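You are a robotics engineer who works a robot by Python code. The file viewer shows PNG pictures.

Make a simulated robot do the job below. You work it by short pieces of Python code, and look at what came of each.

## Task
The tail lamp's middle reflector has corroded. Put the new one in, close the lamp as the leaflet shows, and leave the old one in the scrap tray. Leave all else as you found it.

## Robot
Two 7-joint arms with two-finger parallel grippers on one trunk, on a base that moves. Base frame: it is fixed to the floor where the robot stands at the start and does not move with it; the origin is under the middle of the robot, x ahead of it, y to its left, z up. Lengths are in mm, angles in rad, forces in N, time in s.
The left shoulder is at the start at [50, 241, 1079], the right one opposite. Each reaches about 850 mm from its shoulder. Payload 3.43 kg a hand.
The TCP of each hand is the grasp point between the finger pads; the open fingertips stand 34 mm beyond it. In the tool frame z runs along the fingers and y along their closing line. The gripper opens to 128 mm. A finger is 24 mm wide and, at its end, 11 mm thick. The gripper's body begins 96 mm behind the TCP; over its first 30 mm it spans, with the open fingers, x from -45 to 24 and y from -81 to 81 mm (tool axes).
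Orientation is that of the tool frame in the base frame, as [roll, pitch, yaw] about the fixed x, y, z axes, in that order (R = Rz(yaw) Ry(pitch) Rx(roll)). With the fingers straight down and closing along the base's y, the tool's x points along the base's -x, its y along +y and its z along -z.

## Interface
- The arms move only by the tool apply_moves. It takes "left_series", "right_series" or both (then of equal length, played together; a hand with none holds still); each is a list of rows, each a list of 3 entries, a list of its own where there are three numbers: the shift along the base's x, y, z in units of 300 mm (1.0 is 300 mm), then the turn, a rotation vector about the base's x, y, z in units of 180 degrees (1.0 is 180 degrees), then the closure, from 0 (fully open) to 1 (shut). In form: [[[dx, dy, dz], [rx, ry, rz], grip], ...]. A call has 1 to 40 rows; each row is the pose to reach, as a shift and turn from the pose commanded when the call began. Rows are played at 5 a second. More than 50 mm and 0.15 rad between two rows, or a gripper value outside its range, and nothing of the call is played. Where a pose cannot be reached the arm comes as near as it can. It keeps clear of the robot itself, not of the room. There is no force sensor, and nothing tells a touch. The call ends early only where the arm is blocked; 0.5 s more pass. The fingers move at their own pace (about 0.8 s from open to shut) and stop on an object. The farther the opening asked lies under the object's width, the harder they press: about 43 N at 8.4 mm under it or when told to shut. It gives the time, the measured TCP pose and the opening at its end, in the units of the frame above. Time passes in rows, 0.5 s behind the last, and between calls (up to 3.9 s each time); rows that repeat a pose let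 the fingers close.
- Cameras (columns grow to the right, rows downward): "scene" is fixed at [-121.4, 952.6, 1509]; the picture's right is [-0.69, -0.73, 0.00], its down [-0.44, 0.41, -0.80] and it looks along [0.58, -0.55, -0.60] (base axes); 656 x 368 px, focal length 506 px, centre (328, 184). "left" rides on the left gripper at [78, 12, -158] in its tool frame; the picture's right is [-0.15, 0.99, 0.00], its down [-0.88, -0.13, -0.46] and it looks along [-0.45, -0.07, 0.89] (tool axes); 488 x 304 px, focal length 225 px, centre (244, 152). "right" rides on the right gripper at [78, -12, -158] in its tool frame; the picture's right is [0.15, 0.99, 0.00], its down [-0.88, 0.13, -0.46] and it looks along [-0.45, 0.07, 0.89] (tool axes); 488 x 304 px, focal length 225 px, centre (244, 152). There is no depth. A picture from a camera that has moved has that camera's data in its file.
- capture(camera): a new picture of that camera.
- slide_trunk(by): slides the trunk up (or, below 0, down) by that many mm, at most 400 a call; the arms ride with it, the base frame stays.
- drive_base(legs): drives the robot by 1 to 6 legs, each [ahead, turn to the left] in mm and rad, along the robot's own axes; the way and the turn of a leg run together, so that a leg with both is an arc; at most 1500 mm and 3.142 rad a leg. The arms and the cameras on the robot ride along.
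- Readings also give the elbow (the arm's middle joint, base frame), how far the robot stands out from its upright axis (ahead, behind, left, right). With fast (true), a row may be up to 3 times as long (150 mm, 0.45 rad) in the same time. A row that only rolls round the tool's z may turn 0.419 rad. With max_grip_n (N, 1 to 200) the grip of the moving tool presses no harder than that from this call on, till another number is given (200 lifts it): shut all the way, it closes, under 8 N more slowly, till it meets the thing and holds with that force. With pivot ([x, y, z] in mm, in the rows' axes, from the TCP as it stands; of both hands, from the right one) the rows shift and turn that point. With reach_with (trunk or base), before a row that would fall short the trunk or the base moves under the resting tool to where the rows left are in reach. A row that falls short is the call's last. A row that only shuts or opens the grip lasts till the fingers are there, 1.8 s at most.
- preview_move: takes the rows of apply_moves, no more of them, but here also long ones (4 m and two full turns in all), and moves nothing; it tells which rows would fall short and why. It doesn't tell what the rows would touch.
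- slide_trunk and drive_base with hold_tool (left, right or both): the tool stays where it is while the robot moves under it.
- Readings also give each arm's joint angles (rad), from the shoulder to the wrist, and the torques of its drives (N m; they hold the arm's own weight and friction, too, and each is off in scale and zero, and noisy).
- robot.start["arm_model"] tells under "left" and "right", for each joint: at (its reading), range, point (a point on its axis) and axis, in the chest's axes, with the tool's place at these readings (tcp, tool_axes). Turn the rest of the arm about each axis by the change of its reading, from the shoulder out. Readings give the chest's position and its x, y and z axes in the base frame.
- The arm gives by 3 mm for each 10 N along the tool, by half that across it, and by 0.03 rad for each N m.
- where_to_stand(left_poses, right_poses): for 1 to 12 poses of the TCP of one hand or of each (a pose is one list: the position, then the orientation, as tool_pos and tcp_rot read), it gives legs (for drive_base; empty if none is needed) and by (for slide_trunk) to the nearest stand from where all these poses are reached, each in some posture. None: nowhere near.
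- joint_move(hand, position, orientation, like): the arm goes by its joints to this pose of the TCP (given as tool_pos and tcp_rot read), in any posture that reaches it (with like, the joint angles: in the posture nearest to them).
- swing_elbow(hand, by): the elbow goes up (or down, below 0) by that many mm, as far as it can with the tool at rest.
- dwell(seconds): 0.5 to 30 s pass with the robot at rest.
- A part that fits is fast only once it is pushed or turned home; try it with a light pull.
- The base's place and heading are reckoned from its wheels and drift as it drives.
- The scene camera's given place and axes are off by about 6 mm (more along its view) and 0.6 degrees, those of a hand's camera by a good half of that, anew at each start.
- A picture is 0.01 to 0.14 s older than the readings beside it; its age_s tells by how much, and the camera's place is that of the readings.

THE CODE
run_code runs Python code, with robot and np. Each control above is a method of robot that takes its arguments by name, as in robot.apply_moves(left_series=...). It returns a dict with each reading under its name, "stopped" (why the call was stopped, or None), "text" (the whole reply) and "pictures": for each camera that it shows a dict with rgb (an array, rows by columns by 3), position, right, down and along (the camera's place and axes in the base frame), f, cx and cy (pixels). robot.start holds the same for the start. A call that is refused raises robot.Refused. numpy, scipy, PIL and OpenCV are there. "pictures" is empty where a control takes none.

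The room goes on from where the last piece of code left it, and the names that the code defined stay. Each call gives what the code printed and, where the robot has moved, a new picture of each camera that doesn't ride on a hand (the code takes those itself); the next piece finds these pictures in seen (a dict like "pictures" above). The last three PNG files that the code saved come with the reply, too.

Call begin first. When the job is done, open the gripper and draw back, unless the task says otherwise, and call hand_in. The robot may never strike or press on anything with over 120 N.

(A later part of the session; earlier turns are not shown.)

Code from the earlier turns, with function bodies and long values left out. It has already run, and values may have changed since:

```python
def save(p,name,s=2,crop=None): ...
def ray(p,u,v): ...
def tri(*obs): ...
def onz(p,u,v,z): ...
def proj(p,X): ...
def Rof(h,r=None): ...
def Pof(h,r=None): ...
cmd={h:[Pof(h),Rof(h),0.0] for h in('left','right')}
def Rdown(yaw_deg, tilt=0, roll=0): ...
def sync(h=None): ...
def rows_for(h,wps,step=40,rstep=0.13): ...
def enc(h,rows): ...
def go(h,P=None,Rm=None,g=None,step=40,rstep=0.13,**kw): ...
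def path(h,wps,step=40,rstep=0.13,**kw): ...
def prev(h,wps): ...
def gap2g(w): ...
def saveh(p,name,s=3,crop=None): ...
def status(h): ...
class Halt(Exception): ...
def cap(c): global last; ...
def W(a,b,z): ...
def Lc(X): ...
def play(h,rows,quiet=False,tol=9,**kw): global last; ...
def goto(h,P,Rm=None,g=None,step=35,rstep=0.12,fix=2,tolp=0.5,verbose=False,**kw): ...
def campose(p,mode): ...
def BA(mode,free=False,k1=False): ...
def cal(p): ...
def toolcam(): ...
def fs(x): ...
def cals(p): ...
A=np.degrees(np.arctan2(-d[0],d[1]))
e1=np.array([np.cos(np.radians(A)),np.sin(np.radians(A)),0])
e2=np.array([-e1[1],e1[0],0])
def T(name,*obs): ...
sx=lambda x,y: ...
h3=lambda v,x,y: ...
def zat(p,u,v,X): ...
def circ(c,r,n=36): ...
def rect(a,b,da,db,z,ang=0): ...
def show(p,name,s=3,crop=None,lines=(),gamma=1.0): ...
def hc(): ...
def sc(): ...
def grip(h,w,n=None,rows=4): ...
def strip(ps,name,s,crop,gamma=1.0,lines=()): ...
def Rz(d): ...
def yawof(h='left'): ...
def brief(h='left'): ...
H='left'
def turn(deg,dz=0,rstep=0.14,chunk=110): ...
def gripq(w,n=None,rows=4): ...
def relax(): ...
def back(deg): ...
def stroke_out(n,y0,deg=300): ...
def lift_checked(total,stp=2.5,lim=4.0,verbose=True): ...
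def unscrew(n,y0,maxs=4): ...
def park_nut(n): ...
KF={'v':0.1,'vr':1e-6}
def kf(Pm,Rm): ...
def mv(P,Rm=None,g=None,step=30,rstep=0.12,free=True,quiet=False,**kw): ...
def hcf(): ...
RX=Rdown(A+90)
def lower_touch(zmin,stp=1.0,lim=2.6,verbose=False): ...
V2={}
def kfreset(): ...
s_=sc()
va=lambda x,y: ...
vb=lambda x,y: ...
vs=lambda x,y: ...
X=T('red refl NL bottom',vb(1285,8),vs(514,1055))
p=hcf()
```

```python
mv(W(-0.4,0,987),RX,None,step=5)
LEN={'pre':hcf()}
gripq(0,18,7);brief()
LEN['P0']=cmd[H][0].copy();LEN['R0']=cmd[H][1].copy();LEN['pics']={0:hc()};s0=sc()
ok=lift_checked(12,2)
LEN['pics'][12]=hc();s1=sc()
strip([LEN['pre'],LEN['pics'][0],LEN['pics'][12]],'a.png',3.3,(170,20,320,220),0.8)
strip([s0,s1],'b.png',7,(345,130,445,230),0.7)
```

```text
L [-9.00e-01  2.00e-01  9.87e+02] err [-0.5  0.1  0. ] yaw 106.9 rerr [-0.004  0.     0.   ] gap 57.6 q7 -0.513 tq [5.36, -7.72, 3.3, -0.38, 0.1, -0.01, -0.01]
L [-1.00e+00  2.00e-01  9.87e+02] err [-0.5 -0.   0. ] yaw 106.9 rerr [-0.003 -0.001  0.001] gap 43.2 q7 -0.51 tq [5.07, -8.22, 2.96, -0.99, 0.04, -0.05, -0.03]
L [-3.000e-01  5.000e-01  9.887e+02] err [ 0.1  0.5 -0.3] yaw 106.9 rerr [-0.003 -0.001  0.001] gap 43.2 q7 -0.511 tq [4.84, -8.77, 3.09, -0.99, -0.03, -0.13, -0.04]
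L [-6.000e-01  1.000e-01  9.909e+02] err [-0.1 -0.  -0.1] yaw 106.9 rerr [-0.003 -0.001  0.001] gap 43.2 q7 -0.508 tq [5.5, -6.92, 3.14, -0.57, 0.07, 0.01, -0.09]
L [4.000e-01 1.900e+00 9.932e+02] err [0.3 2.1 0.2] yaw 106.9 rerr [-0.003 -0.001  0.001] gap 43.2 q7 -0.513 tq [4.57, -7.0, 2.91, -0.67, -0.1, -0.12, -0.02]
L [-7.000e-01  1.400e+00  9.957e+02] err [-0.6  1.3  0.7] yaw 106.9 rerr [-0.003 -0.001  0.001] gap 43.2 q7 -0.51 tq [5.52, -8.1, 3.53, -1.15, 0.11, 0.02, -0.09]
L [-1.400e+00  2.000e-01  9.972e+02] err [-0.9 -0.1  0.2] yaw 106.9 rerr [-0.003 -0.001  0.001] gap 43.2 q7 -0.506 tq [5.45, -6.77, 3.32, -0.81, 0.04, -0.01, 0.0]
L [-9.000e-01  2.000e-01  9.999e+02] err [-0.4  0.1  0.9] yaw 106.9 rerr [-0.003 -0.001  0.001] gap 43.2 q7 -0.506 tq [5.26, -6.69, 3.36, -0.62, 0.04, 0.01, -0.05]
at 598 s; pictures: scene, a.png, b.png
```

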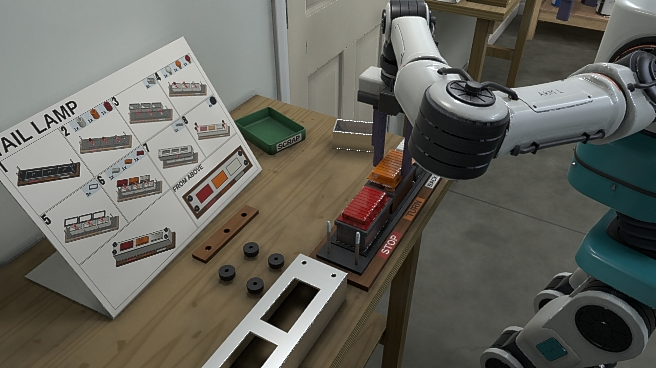

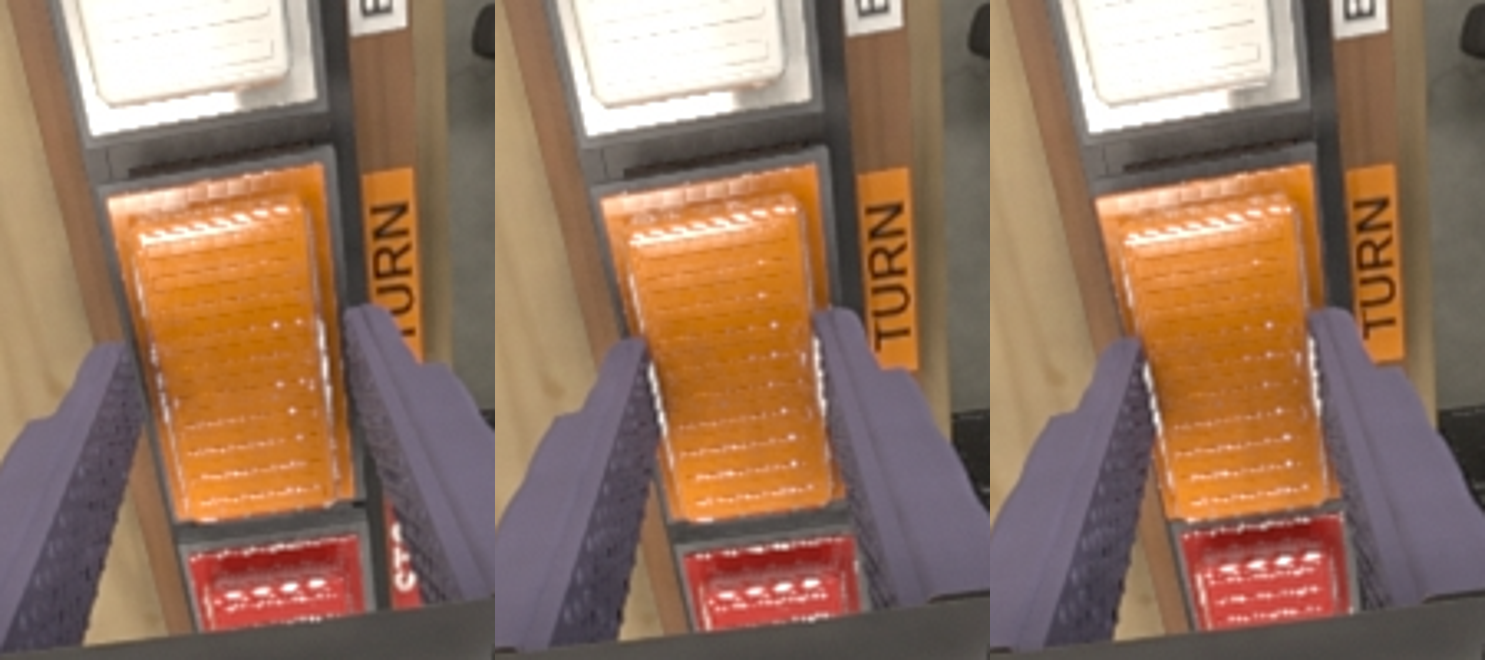

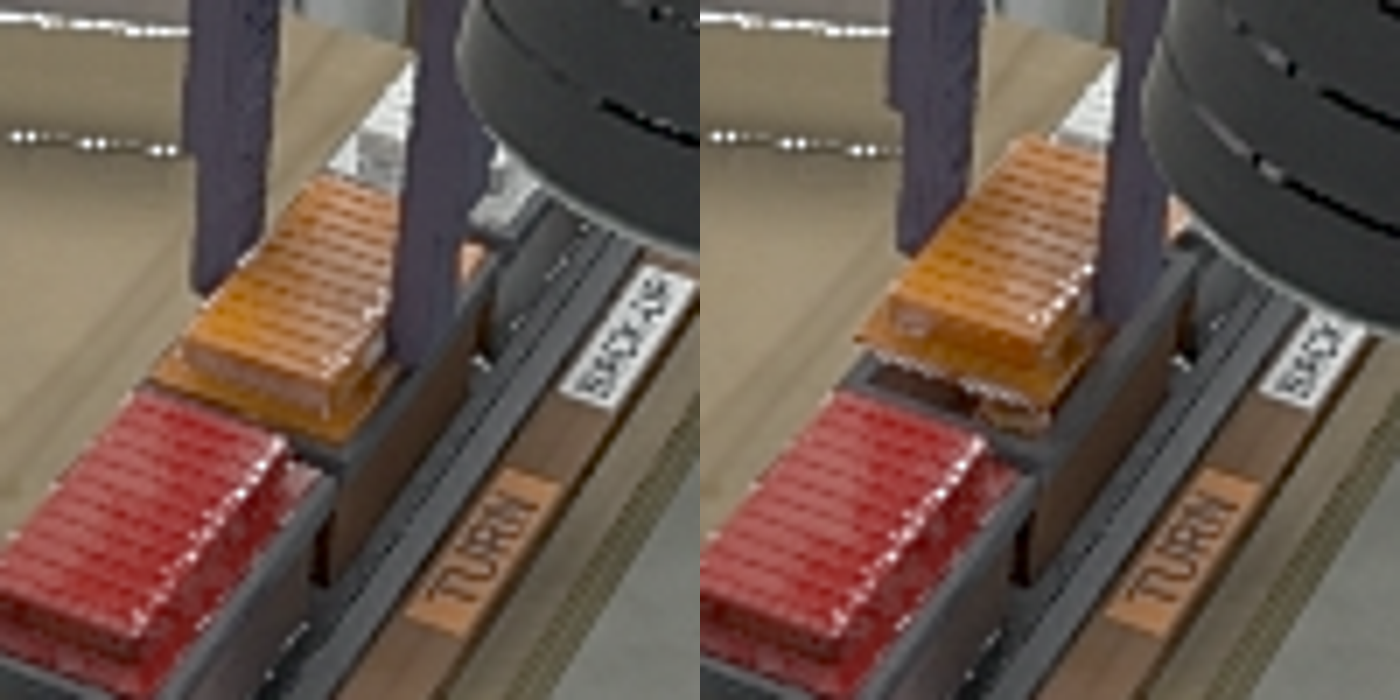

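```python
mv(LEN['P0']+[0,0,25],None,None,step=5);LEN['pics'][25]=hc();LEN['s25']=sc()
mv(LEN['P0']+[0,0,50],None,None,step=10)
LEN['shift']=125*e1+130*e2
mv(LEN['P0']+[0,0,50]+LEN['shift'],None,None,step=20)
mv(LEN['P0']+[0,0,-52]+LEN['shift'],None,None,step=15)
lower_touch(912,verbose=True)
strip([LEN['s25']],'b.png',9,(345,130,445,230),0.7)
```

```text
L [  -0.    -1.1 1012.2] err [ 0.8 -0.9  0.2] yaw 106.9 rerr [-0.003 -0.001  0.001] gap 43.2 q7 -0.51 tq [5.21, -7.06, 3.2, -1.24, 0.06, 0.0, -0.03]
L [-2.0000e-01  1.0000e-01  1.0394e+03] err [0.3 0.2 2.4] yaw 107.1 rerr [-0.003 -0.001  0.003] gap 43.2 q7 -0.508 tq [5.39, -8.6, 3.22, -1.09, 0.03, 0.01, 0.03]
L [ 124.1  132.3 1036.9] err [-1.   2.  -0.1] yaw 106.9 rerr [-0.002  0.001  0.001] gap 43.2 q7 -1.117 tq [6.57, -9.26, 3.91, -0.88, -0.05, -0.01, 0.01]
L [125.3 130.  933.6] err [ 0.8  0.2 -1.4] yaw 106.9 rerr [-0.002 -0.001  0.   ] gap 43.2 q7 -1.101 tq [6.24, -5.58, 3.83, -1.03, -0.02, -0.1, -0.11]
L [123.4 130.2 934. ] err [-1.2 -0.2  0.3] yaw 106.9 rerr [-0.002  0.001  0.   ] gap 43.2 q7 -1.101 tq [6.53, -6.8, 3.91, -0.77, 0.01, -0.1, -0.06]
L [124.6 128.7 931.9] err [ 0.3 -1.3 -0.8] yaw 106.9 rerr [-0.001 -0.001  0.   ] gap 43.2 q7 -1.101 tq [6.3, -6.75, 3.94, -0.78, 0.04, -0.09, 0.02]
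L [124.4 128.9 932.3] err [ 0.1 -1.1  0.6] yaw 106.9 rerr [-0.001 -0.001  0.   ] gap 43.2 q7 -1.098 tq [6.32, -6.69, 4.16, -0.84, 0.13, 0.01, -0.09]
L [124.5 128.9 932.4] err [ 0.2 -1.1  1.7] yaw 106.9 rerr [-0.001 -0.001  0.   ] gap 43.2 q7 -1.1 tq [6.31, -5.61, 3.7, -0.26, -0.06, -0.09, -0.05]
L [124.3 129.7 928.8] err [-0.3 -0.4 -0.9] yaw 106.9 rerr [-0.001 -0.001  0.   ] gap 43.2 q7 -1.101 tq [6.44, -6.15, 3.67, -0.59, -0.02, -0.1, -0.02]
L [123.  130.1 928.4] err [-1.6 -0.4 -0.3] yaw 106.9 rerr [-0.001 -0.001  0.   ] gap 43.2 q7 -1.101 tq [6.43, -6.59, 3.83, -0.84, -0.01, -0.08, -0.05]
L [124.1 128.7 927.9] err [-0.2 -1.4  0.2] yaw 106.9 rerr [-0.001 -0.001  0.   ] gap 43.2 q7 -1.1 tq [6.28, -6.33, 3.83, -0.86, 0.0, -0.07, 0.01]
L [123.9 128.9 927.8] err [-0.4 -1.3  1.1] yaw 106.9 rerr [-0.001 -0.001  0.   ] gap 43.2 q7 -1.1 tq [6.57, -5.2, 4.04, -0.05, 0.02, -0.05, -0.03]
L [123.4 130.2 926.6] err [-1.2 -0.2  0.9] yaw 106.9 rerr [-0.001 -0.001  0.   ] gap 43.2 q7 -1.1 tq [6.15, -6.49, 3.86, -0.67, 0.03, -0.11, -0.05]
L [123.6 129.7 926. ] err [-0.9 -0.6  1.3] yaw 106.9 rerr [-0.002  0.001  0.   ] gap 43.2 q7 -1.103 tq [6.37, -6.41, 3.81, -0.67, 0.05, -0.1, -0.02]
L [123.4 129.3 925.4] err [-1.  -1.   1.7] yaw 106.9 rerr [-0.001 -0.001  0.   ] gap 43.2 q7 -1.101 tq [6.39, -6.32, 3.92, -0.87, 0.08, -0.09, -0.12]
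L [124.2 130.5 924.4] err [-0.6  0.3  1.7] yaw 106.9 rerr [-0.001 -0.001  0.   ] gap 43.2 q7 -1.101 tq [6.25, -6.37, 3.97, -0.92, 0.0, -0.11, -0.02]
L [124.6 129.7 923.5] err [-0.  -0.3  1.8] yaw 106.9 rerr [-0.001 -0.001  0.   ] gap 43.2 q7 -1.101 tq [6.48, -6.26, 3.85, -0.53, -0.07, -0.1, 0.06]
L [124.6 129.6 923.5] err [ 0.1 -0.4  2.8] yaw 106.9 rerr [-0.001 -0.001  0.   ] gap 43.2 q7 -1.101 tq [5.59, -5.62, 3.18, -0.41, -0.01, -0.14, 0.0]
touch at 923.5 cmd 920.7
at 611 s; pictures: scene, b.png
```

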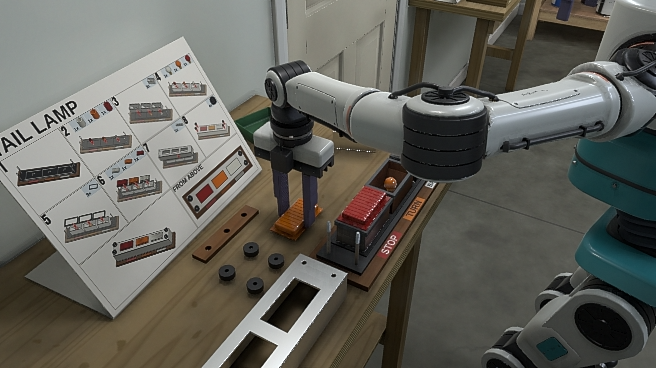

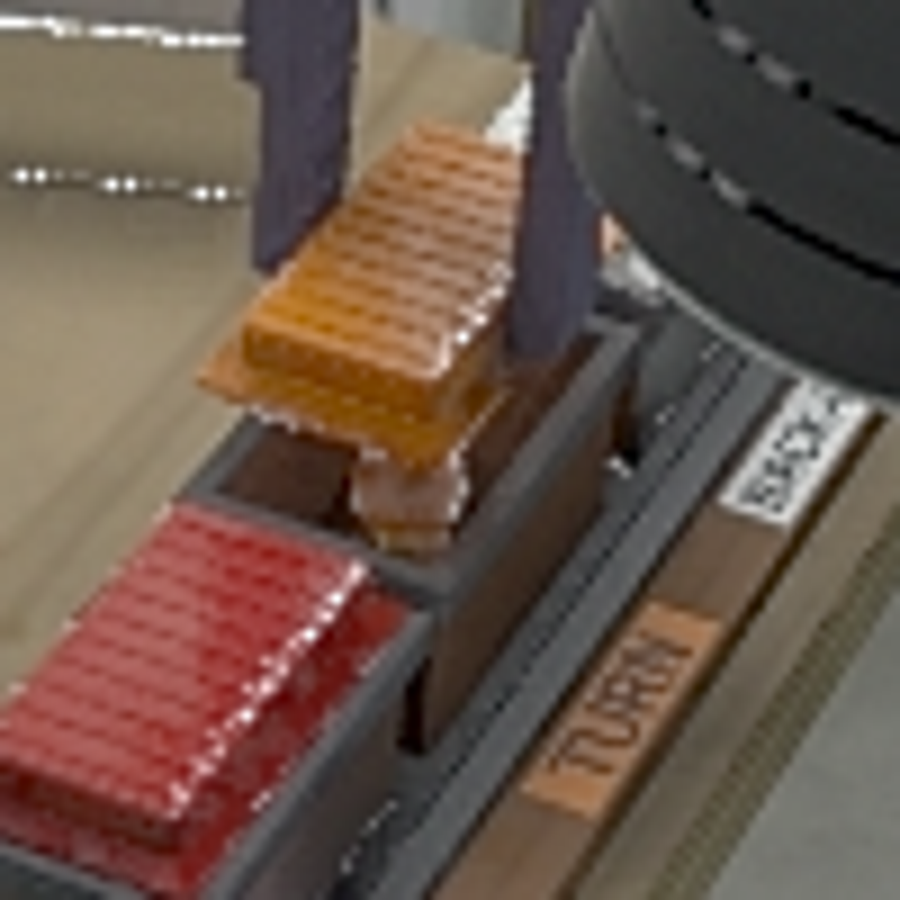

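```python
go(H,cmd[H][0]+[0,0,1.7],quiet=True);LEN['Pt']=cmd[H][0].copy();LEN['Rt']=cmd[H][1].copy();LEN['held_t']=hc()
gripq(58,None,5);LEN['open_t']=hc()
mv(cmd[H][0]+[0,0,105],None,None,step=15)
mv(W(0,40,1015),RX,gap2g(90))
V2['c']=hcf();show(V2['c'],'a.png',6,(150,0,330,160),gamma=0.6)
mv(W(0,0,1005),RX,gap2g(90))
V2['d']=hcf();show(V2['d'],'b.png',6,(160,30,330,200),gamma=0.6)
mv(W(40,0,1005),Rdown(A),gap2g(128))
V2['e']=hcf();show(V2['e'],'c.png',6,(140,0,340,150),gamma=0.6)
V2['s2']=sc()
```

```text
L [ 123.   129.6 1029.2] err [-1.5 -0.9  1.8] yaw 106.9 rerr [-0.001 -0.001  0.   ] gap 58.6 q7 -1.103 tq [6.46, -8.52, 3.93, -0.92, 0.07, -0.05, -0.02]
L [-5.0000e-01  4.0200e+01  1.0158e+03] err [-0.5  0.1  0.8] yaw 106.9 rerr [-0.004 -0.001  0.001] gap 90.1 q7 -0.627 tq [4.14, -5.82, 3.15, -0.66, 0.05, -0.1, -0.02]
L [ 1.4000e+00 -2.0000e-01  1.0049e+03] err [ 1.4  0.2 -0.1] yaw 106.9 rerr [0.001 0.002 0.001] gap 90.1 q7 -0.501 tq [4.77, -6.49, 3.4, -1.4, 0.08, -0.11, 0.03]
L [4.0800e+01 2.0000e-01 1.0042e+03] err [ 0.7  0.5 -0.8] yaw 16.7 rerr [-0.005  0.002 -0.003] gap 127.8 q7 -2.161 tq [5.95, -6.06, 3.83, -1.03, 0.0, -0.02, -0.01]
at 622 s; pictures: scene, a.png, b.png, c.png
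```

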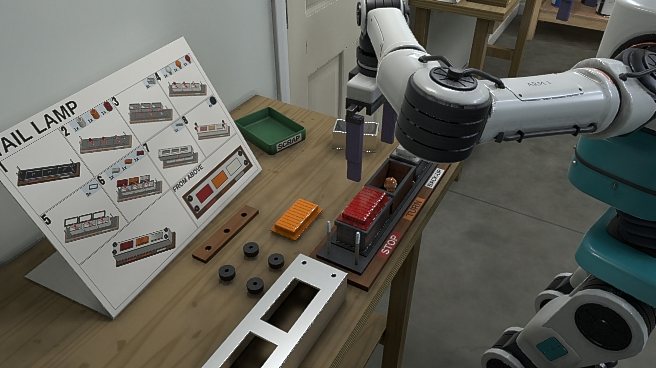

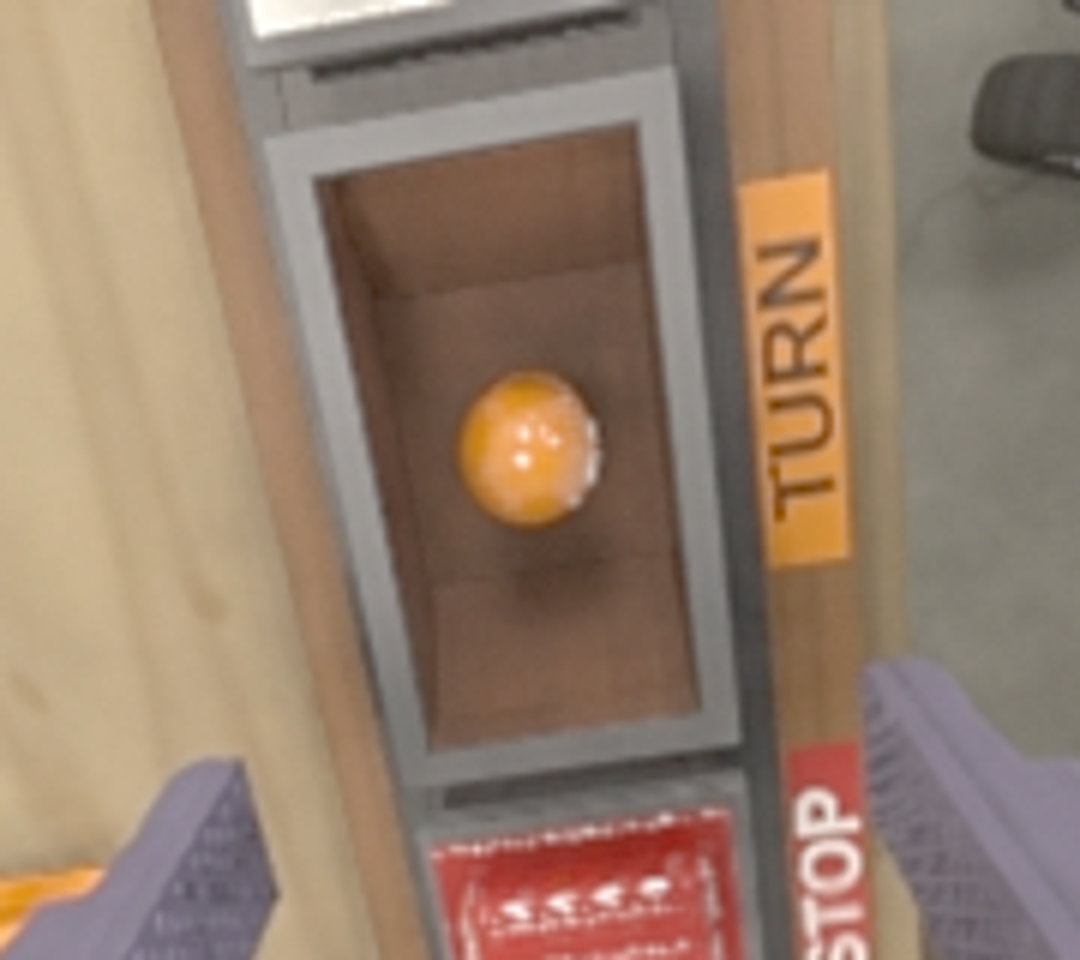

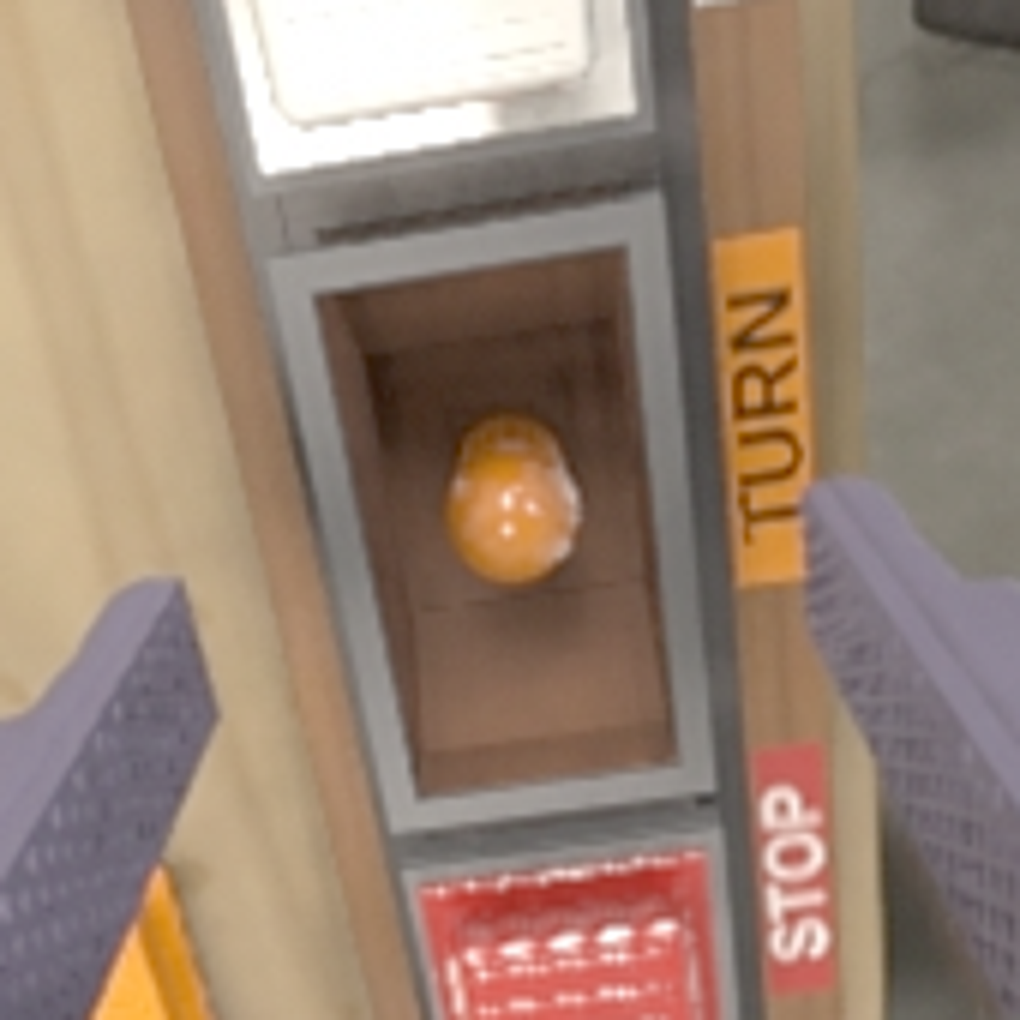

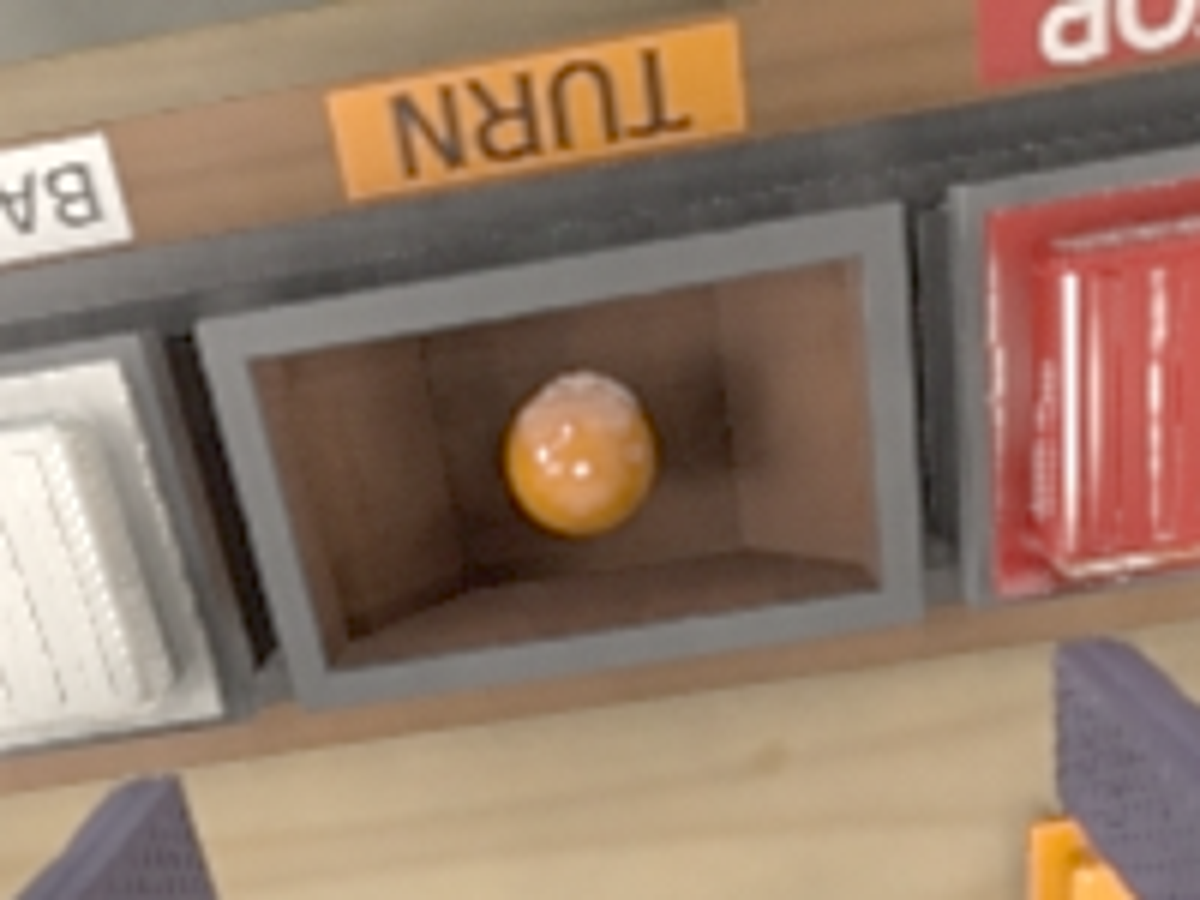

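```python
vc=lambda x,y:(V2['c'],150+x/6,y/6);vd=lambda x,y:(V2['d'],160+x/6,30+y/6);ve=lambda x,y:(V2['e'],140+x/6,y/6)
for nm,o in dict(oNR=(vc(673,66),vd(661,191),ve(196,323)),oNL=(vc(740,742),vd(713,790),ve(903,203)),oFR=(vc(264,141),vd(268,261),ve(304,711)),oFL=(vc(408,787),vd(393,834),ve(921,615)),
  iNR=(vc(638,123),vd(628,245),ve(247,358)),iNL=(vc(700,709),vd(679,763),ve(861,257)),iFR=(vc(314,178),vd(314,297),ve(329,669)),iFL=(vc(430,752),vd(418,800),ve(880,589)),
  bulb=(vc(531,452),vd(514,518),ve(582,462)),flFL=(vc(428,582),vd(420,608),ve(745,550)),flFR=(vc(380,300),vd(365,355),ve(467,588))).items(): T(nm,*o)
show(V2['s2'],'c.png',12,(360,145,425,215),gamma=0.6)
mv(W(0,0,1005),RX,gap2g(76))
mv(W(-0.4,0,975.5),RX,None,step=5)
GAS={'pre':hcf()};s0=sc()
gripq(0,12,7);brief()
GAS['P0']=cmd[H][0].copy();GAS['R0']=cmd[H][1].copy();GAS['pics']={0:hc()}
ok=lift_checked(12,2)
GAS['pics'][12]=hc();s1=sc()
strip([GAS['pre'],GAS['pics'][0],GAS['pics'][12]],'a.png',3.3,(170,20,320,220),0.7)
strip([s0,s1],'b.png',7,(345,130,445,230),0.7)
```

```text
oNR [-30.5 -51.  946.2] [0.5, 0.5, 0.0]
oNL [-30.4  50.7 946.4] [0.4, 0.3, 0.2]
oFR [ 28.3 -50.3 947.4] [0.5, 0.4, 0.1]
oFL [ 27.8  49.6 948.4] [0.6, 0.4, 0.4]
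iNR [-24.8 -44.5 947.9] [0.6, 0.5, 0.1]
iNL [-24.6  44.2 946. ] [0.9, 0.6, 0.4]
iFR [ 22.4 -44.4 947.9] [0.6, 0.3, 0.4]
iFL [ 22.5  43.6 948.3] [0.6, 0.5, 0.2]
bulb [-1.400e+00 -2.000e-01  9.313e+02] [0.5, 0.5, 0.6]
flFL [ 22.9  25.5 901.3] [1.4, 1.9, 1.0]
flFR [ 22.1 -26.6 904.1] [0.3, 0.3, 0.1]
L [-3.0000e-01  1.6000e+00  1.0057e+03] err [-0.7  1.5  0.7] yaw 107.1 rerr [ 0.007 -0.003  0.003] gap 76.0 q7 -0.494 tq [5.2, -5.46, 3.19, -1.07, -0.02, -0.02, -0.1]
L [1.000e-01 3.000e-01 9.756e+02] err [0.4 0.4 0.1] yaw 106.9 rerr [ 0.008 -0.002  0.001] gap 76.0 q7 -0.489 tq [5.08, -4.15, 3.13, -0.54, -0.06, -0.06, -0.07]
L [-0.000e+00  4.000e-01  9.756e+02] err [0.2 0.4 0.1] yaw 106.8 rerr [ 0.004  0.    -0.002] gap 59.6 q7 -0.49 tq [5.3, -4.78, 3.2, -0.5, -0.01, -0.05, -0.04]
L [-2.000e-01 -8.000e-01  9.775e+02] err [ 0.4 -0.8 -0. ] yaw 106.8 rerr [ 0.004  0.    -0.002] gap 59.6 q7 -0.49 tq [5.5, -4.79, 3.25, -0.58, 0.07, 0.0, -0.02]
L [-2.000e-01 -1.100e+00  9.794e+02] err [ 0.5 -1.1 -0.1] yaw 106.8 rerr [ 0.004  0.    -0.002] gap 59.6 q7 -0.49 tq [5.39, -4.84, 3.28, -0.65, 0.03, 0.01, -0.01]
L [-9.000e-01 -4.000e-01  9.828e+02] err [-0.4 -0.6  1.3] yaw 106.8 rerr [ 0.004  0.    -0.002] gap 59.6 q7 -0.49 tq [5.57, -5.4, 3.28, -0.52, 0.05, 0.0, -0.03]
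L [-8.000e-01 -1.700e+00  9.831e+02] err [-0.  -1.8 -0.4] yaw 106.8 rerr [ 0.004  0.    -0.002] gap 59.6 q7 -0.489 tq [5.55, -5.39, 3.56, -0.86, 0.08, 0.0, -0.08]
L [-2.100e+00 -3.000e-01  9.853e+02] err [-1.6 -0.9 -0.2] yaw 106.8 rerr [ 0.004  0.    -0.002] gap 59.6 q7 -0.49 tq [5.63, -4.27, 3.26, -0.53, 0.04, -0.01, 0.03]
L [-7.000e-01  9.000e-01  9.882e+02] err [-0.6  0.7  0.7] yaw 106.8 rerr [ 0.004  0.    -0.002] gap 59.6 q7 -0.494 tq [5.0, -5.99, 3.29, -0.42, -0.01, -0.11, 0.02]
at 634 s; pictures: scene, c.png, a.png, b.png
```

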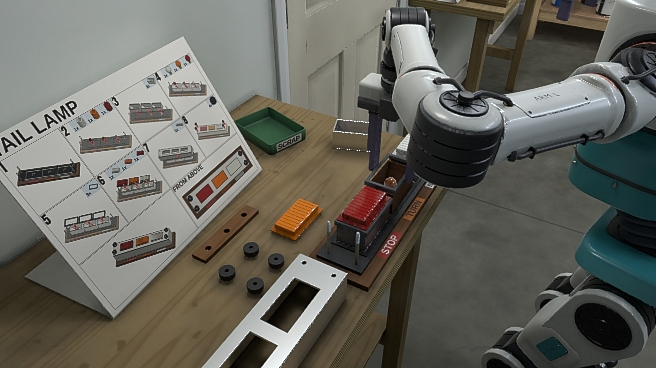

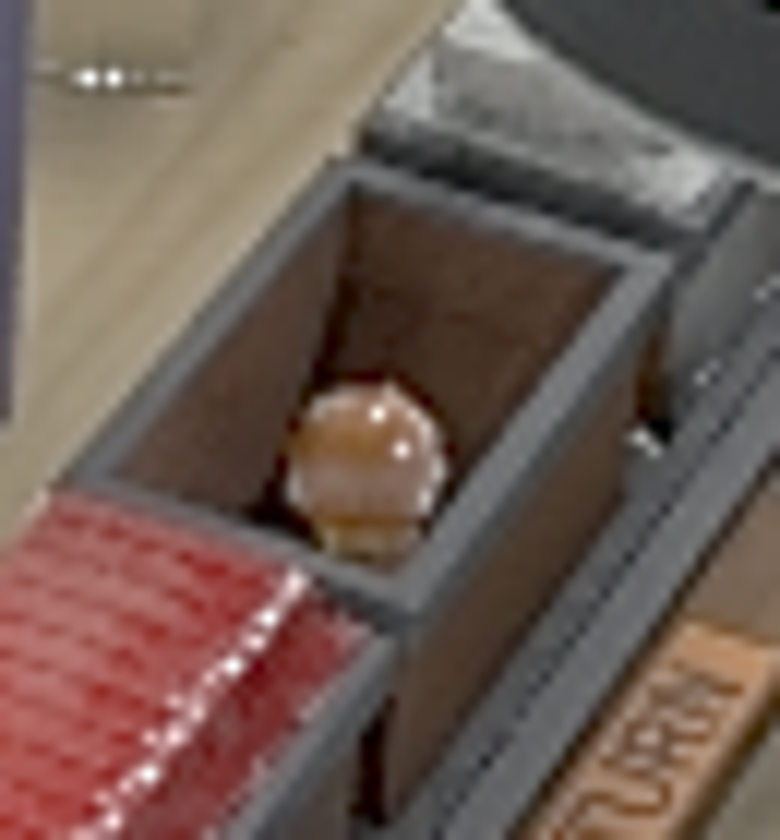

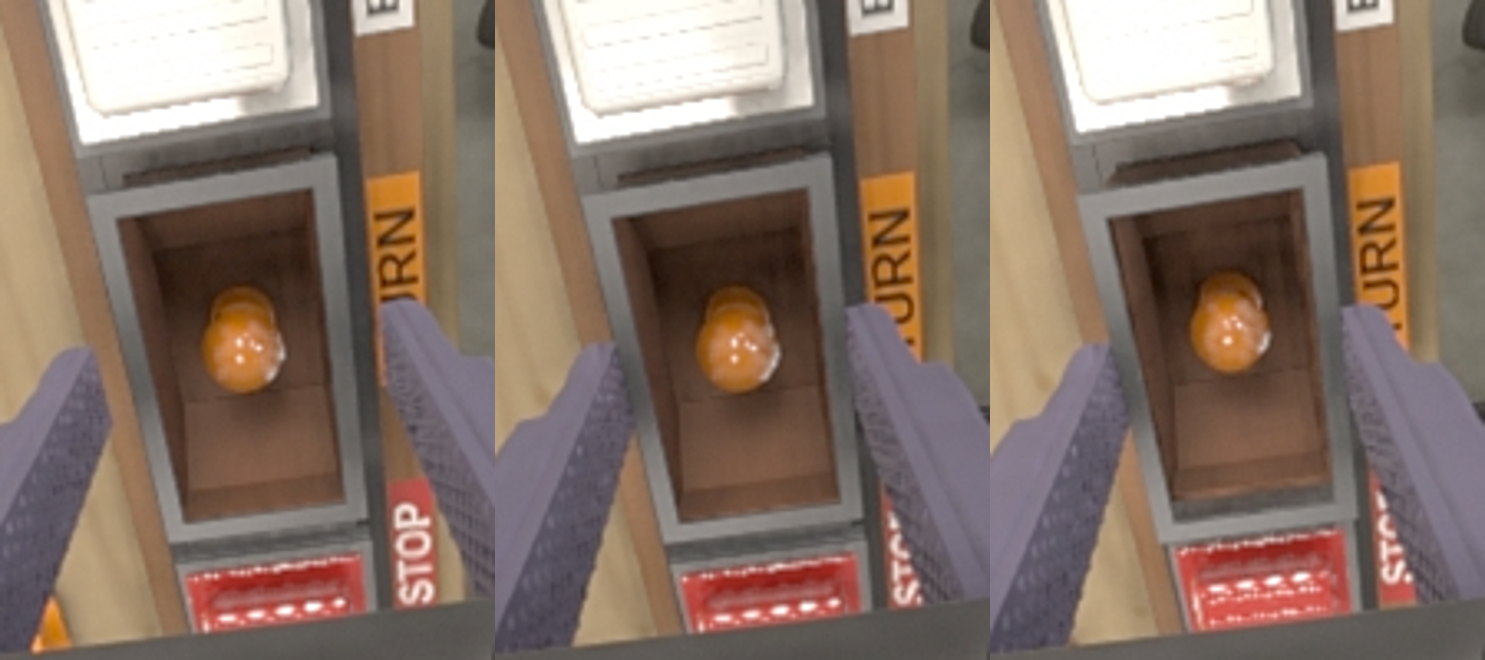

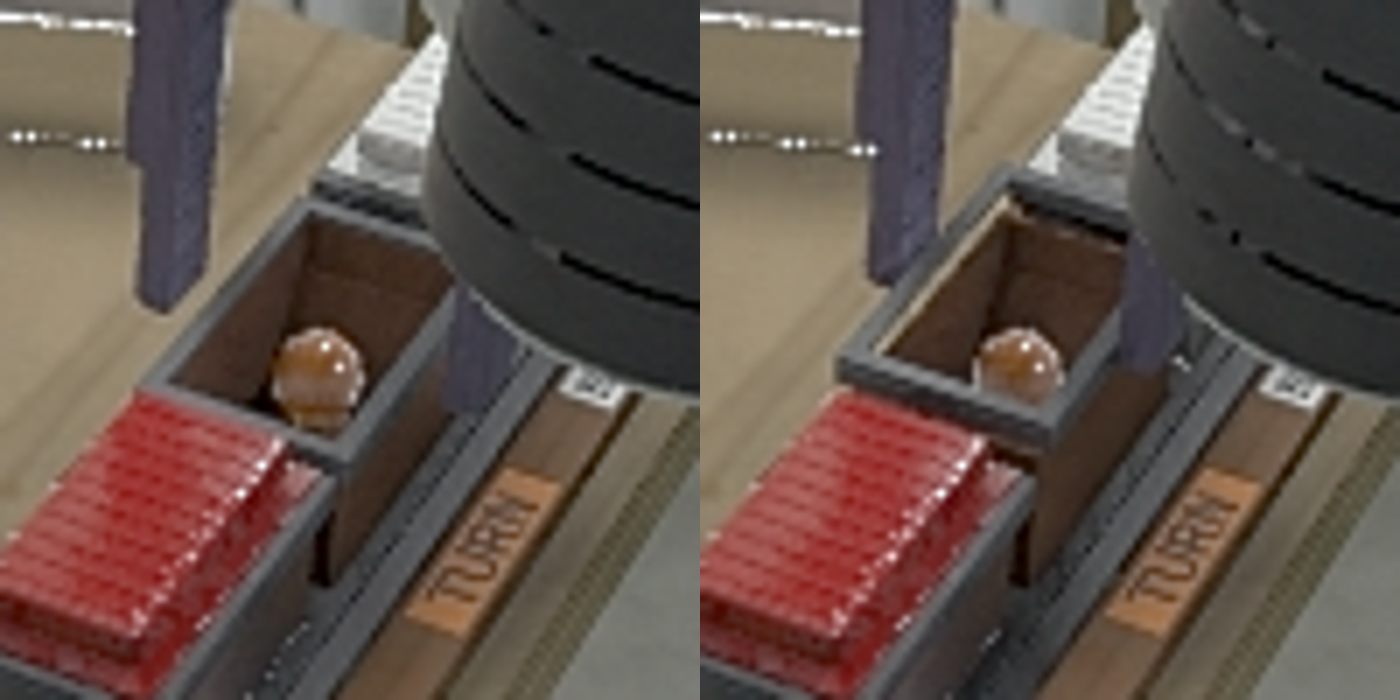

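```python
mv(GAS['P0']+[0,0,25],None,None,step=5);GAS['pics'][25]=hc();GAS['s25']=sc()
mv(GAS['P0']+[0,0,50],None,None,step=10)
GAS['shift']=125*e1+12*e2
mv(GAS['P0']+[0,0,50]+GAS['shift'],None,None,step=20)
mv(GAS['P0']+[0,0,-53]+GAS['shift'],None,None,step=15)
lower_touch(908,verbose=True,lim=2.0)
strip([GAS['s25']],'b.png',9,(345,130,445,230),0.7)
```

```text
L [-1.100e+00 -7.000e-01  9.994e+02] err [-0.5 -1.  -1.1] yaw 106.8 rerr [ 0.002 -0.    -0.002] gap 59.6 q7 -0.496 tq [4.75, -6.98, 3.28, -1.3, -0.11, -0.07, -0.02]
L [  -0.    -1.5 1026. ] err [ 0.7 -1.4  0.5] yaw 106.8 rerr [ 0.004  0.    -0.001] gap 59.6 q7 -0.497 tq [5.2, -7.33, 3.2, -1.26, -0.03, -0.02, 0.03]
L [ 124.7   12.3 1025.9] err [-0.1  0.3  0.4] yaw 106.8 rerr [ 0.003  0.    -0.001] gap 59.6 q7 -0.806 tq [7.66, -6.08, 3.79, -1.49, -0.05, -0.12, -0.03]
L [124.7  12.3 922.1] err [-0.1  0.3 -0.4] yaw 106.8 rerr [ 0.002  0.002 -0.001] gap 59.6 q7 -0.789 tq [7.99, -3.92, 3.67, -0.93, -0.03, -0.08, 0.03]
L [124.8  10.8 921. ] err [ 0.5 -1.2 -0.4] yaw 106.8 rerr [ 0.002 -0.    -0.001] gap 59.6 q7 -0.785 tq [7.87, -2.76, 3.62, -0.68, -0.06, -0.08, 0.01]
L [124.8  10.9 920.9] err [ 0.5 -1.1  0.5] yaw 106.8 rerr [ 0.002 -0.    -0.001] gap 59.6 q7 -0.785 tq [8.0, -2.51, 3.86, -0.91, 0.05, -0.01, -0.08]
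L [124.3  11.7 920.2] err [-0.2 -0.5  0.8] yaw 106.8 rerr [ 0.002 -0.    -0.001] gap 59.6 q7 -0.785 tq [7.84, -4.24, 3.53, -0.89, -0.05, -0.11, -0.01]
L [125.1  12.  918.7] err [0.5 0.  0.3] yaw 106.8 rerr [ 0.002 -0.    -0.001] gap 59.6 q7 -0.785 tq [7.71, -3.72, 3.82, -0.94, -0.04, -0.06, -0.04]
L [124.5  11.9 917.2] err [-0.1 -0.3 -0.2] yaw 106.8 rerr [ 0.002 -0.    -0.001] gap 59.6 q7 -0.785 tq [7.88, -3.44, 3.62, -0.85, -0.05, -0.08, 0.01]
L [124.4  11.8 917.2] err [-0.2 -0.4  0.8] yaw 106.8 rerr [ 0.002 -0.    -0.001] gap 59.6 q7 -0.785 tq [8.03, -3.36, 3.77, -0.69, 0.02, -0.02, -0.05]
L [124.5  12.2 915.7] err [-0.2  0.   0.3] yaw 106.8 rerr [ 0.002 -0.    -0.001] gap 59.6 q7 -0.785 tq [7.27, -3.91, 3.51, -0.98, 0.04, -0.2, -0.08]
L [124.4  12.1 915.7] err [-0.2 -0.1  1.3] yaw 106.8 rerr [ 0.002 -0.    -0.001] gap 59.6 q7 -0.787 tq [6.72, -4.73, 3.25, -0.5, 0.19, -0.48, 0.02]
L [124.4  12.1 915.6] err [-0.2 -0.1  2.2] yaw 106.8 rerr [ 0.002 -0.    -0.001] gap 59.6 q7 -0.785 tq [5.98, -3.03, 2.75, -0.28, 0.03, -0.46, -0.07]
touch at 915.6 cmd 913.4
at 644 s; pictures: scene, b.png
```

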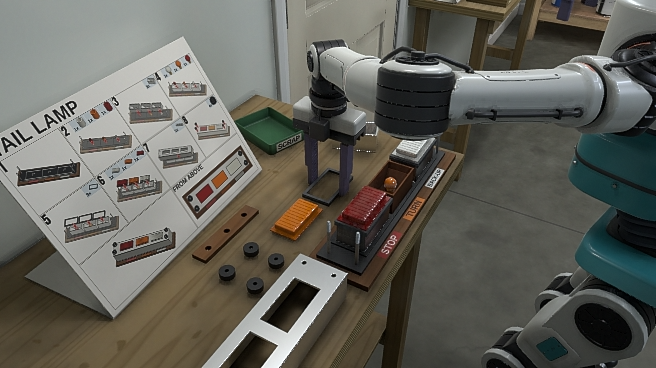

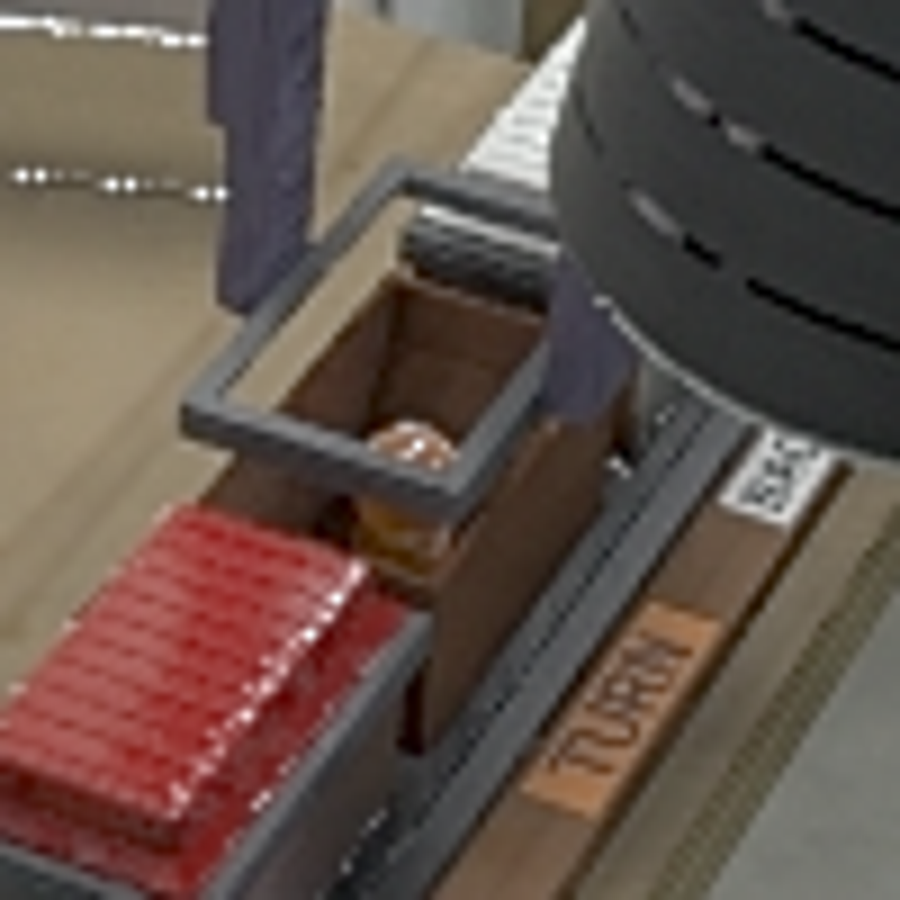

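```python
go(H,cmd[H][0]+[0,0,1.8],quiet=True);GAS['Pt']=cmd[H][0].copy();GAS['Rt']=cmd[H][1].copy();GAS['held_t']=hc()
gripq(76,None,5);GAS['open_t']=hc()
mv(cmd[H][0]+[0,0,100],None,None,step=15)
RA=Rdown(A)
mv(W(0,0,1010),RA,gap2g(38))
T('bulb',vc(531,452),vd(514,518),ve(582,462),(V2['s2'],360+367/12,145+460/12))
mv(W(-0.5,0,990),RA,None,step=8)
def sphere(c,r,p):
    d=np.array(c)-p['position'];d/=np.linalg.norm(d);u=np.cross(d,[0,0,1.]);u/=np.linalg.norm(u);v=np.cross(d,u)
    return [np.array(c)+r*(np.cos(t)*u+np.sin(t)*v) for t in np.linspace(0,2*np.pi,37)]
p=hcf();V2['f']=p;show(p,'a.png',6,(150,50,340,190),[rect(0,0,53,96,945),sphere(W(0,0,931),12.5,p)],gamma=0.6)
```

```text
L [ 126.    13.3 1015.8] err [0.9 1.5 0.6] yaw 106.8 rerr [ 0.002 -0.    -0.001] gap 75.6 q7 -0.805 tq [7.78, -6.42, 3.8, -1.64, 0.08, -0.03, -0.07]
L [-1.0000e-01 -1.0000e-01  1.0095e+03] err [-0.  -0.1 -0.5] yaw 16.6 rerr [ 0.002 -0.    -0.004] gap 39.9 q7 -2.077 tq [4.7, -6.78, 3.28, -1.36, 0.03, -0.02, -0.01]
bulb [-1.300e+00 -1.000e-01  9.303e+02] [0.5, 0.7, 0.4, 0.4]
L [ -1.3  -1.8 989.2] err [-0.2 -2.  -0.8] yaw 16.6 rerr [ 0.001  0.001 -0.004] gap 39.9 q7 -2.068 tq [5.16, -5.26, 3.4, -0.65, 0.02, 0.0, -0.05]
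at 653 s; pictures: scene, a.png
```

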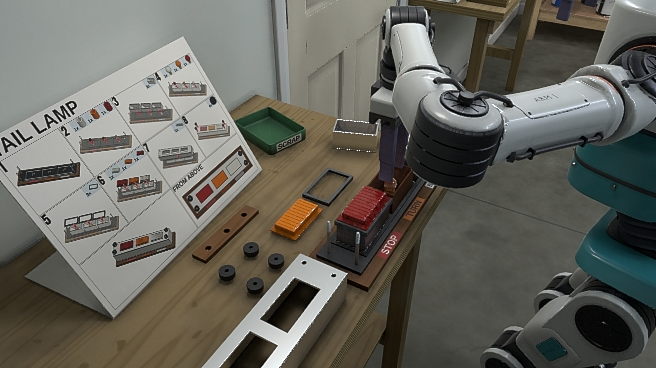

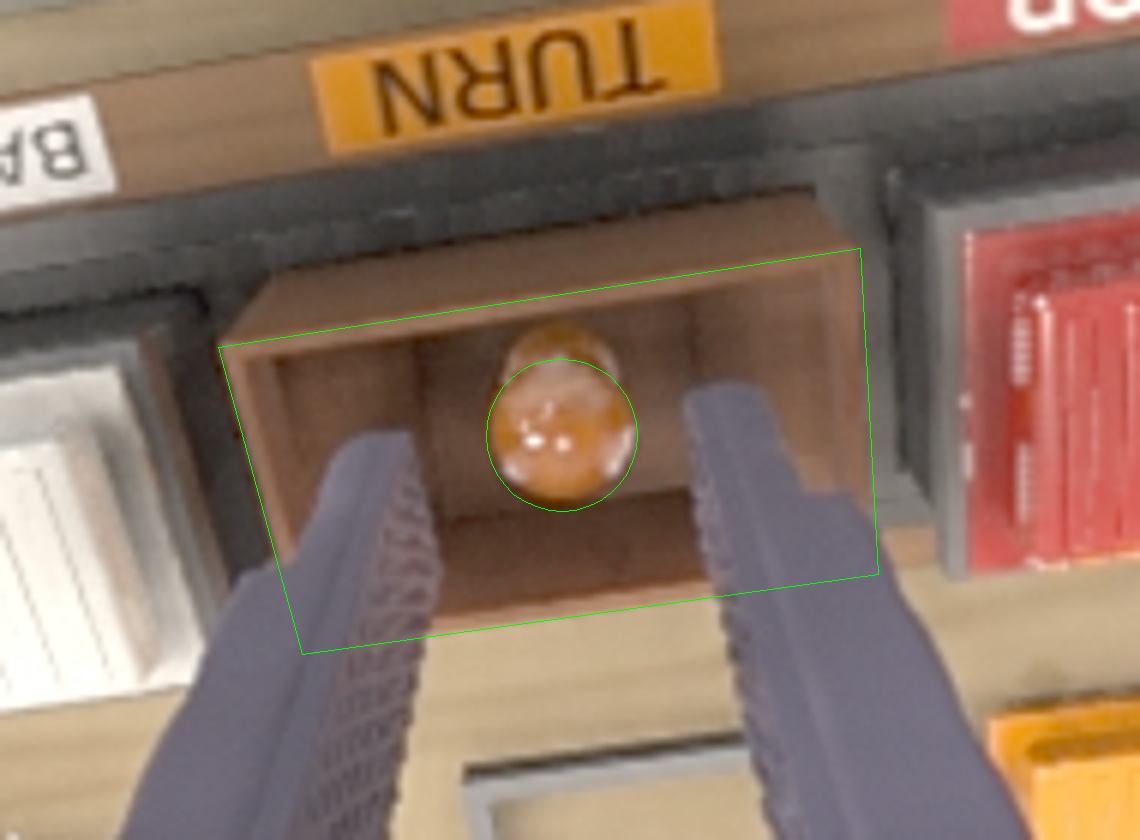

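```python
gripq(35,None,4)
mv(W(-0.5,0,968),RA,None,step=5)
mv(W(-0.5,0,955),RA,None,step=3)
BUL={'pre':hcf()}
gripq(0,15,7);brief()
BUL['P0']=cmd[H][0].copy();BUL['R0']=cmd[H][1].copy();BUL['pics']={0:hc()}
ok=lift_checked(8,1.0,lim=3.5)
BUL['pics'][8]=hc()
strip([BUL['pre'],BUL['pics'][0],BUL['pics'][8]],'a.png',5,(195,80,295,190),0.6)
```

```text
L [-1.900e+00  2.000e-01  9.692e+02] err [-1.4 -0.2  1.2] yaw 16.6 rerr [ 0.001  0.001 -0.004] gap 35.3 q7 -2.068 tq [5.25, -4.54, 3.34, -0.35, 0.04, 0.02, -0.02]
L [-3.000e-01  7.000e-01  9.543e+02] err [-0.   0.7 -0.7] yaw 16.6 rerr [ 0.005  0.003 -0.004] gap 35.3 q7 -2.068 tq [4.79, -4.15, 3.18, -0.55, 0.0, -0.03, -0.08]
L [ -1.4  -1.1 955.3] err [-0.5 -1.4  0.4] yaw 16.8 rerr [ 0.002  0.    -0.   ] gap 22.4 q7 -2.066 tq [5.26, -4.55, 3.26, -0.2, 0.01, -0.02, 0.0]
L [ -1.4  -1.  955.3] err [-0.5 -1.3 -0.6] yaw 16.7 rerr [-0.    -0.    -0.002] gap 22.4 q7 -2.068 tq [5.61, -3.81, 3.48, -0.19, -0.06, 0.43, -0.09]
L [ -1.4  -1.  955.3] err [-0.5 -1.3 -1.6] yaw 16.7 rerr [ 0.001  0.002 -0.002] gap 22.4 q7 -2.068 tq [5.87, -4.98, 4.3, -0.76, 0.17, 0.26, 0.01]
L [ -1.4  -1.  955.3] err [-0.5 -1.3 -2.6] yaw 16.8 rerr [-0.     0.001 -0.001] gap 22.4 q7 -2.066 tq [5.89, -5.21, 4.28, -0.6, -0.08, 0.25, -0.07]
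L [-5.0e-01 -5.0e-01  9.6e+02] err [ 0.2 -0.6  1.1] yaw 16.7 rerr [ 0.002 -0.001 -0.002] gap 22.4 q7 -2.068 tq [5.28, -4.54, 3.09, -0.56, 0.05, 0.02, -0.02]
L [ 1.00e-01 -1.20e+00  9.61e+02] err [ 1.  -1.1  1.1] yaw 16.8 rerr [-0.001  0.002 -0.   ] gap 22.4 q7 -2.068 tq [5.54, -5.38, 3.3, -0.58, 0.11, 0.02, -0.07]
L [-5.00e-01 -4.00e-01  9.61e+02] err [ 0.2 -0.5  0.1] yaw 16.7 rerr [ 0.001  0.    -0.002] gap 22.4 q7 -2.065 tq [5.1, -4.32, 3.46, 0.02, 0.08, 0.0, 0.01]
L [-5.00e-01 -4.00e-01  9.61e+02] err [ 0.2 -0.5 -0.9] yaw 16.8 rerr [ 0.    -0.002 -0.001] gap 22.4 q7 -2.065 tq [5.22, -4.16, 3.05, -0.26, 0.11, -0.03, -0.05]
L [-7.000e-01 -5.000e-01  9.629e+02] err [-0.  -0.6  0. ] yaw 16.8 rerr [ 0.    -0.002 -0.001] gap 22.4 q7 -2.07 tq [5.05, -5.72, 3.41, -0.57, 0.06, -0.02, 0.01]
at 663 s; pictures: scene, a.png
```

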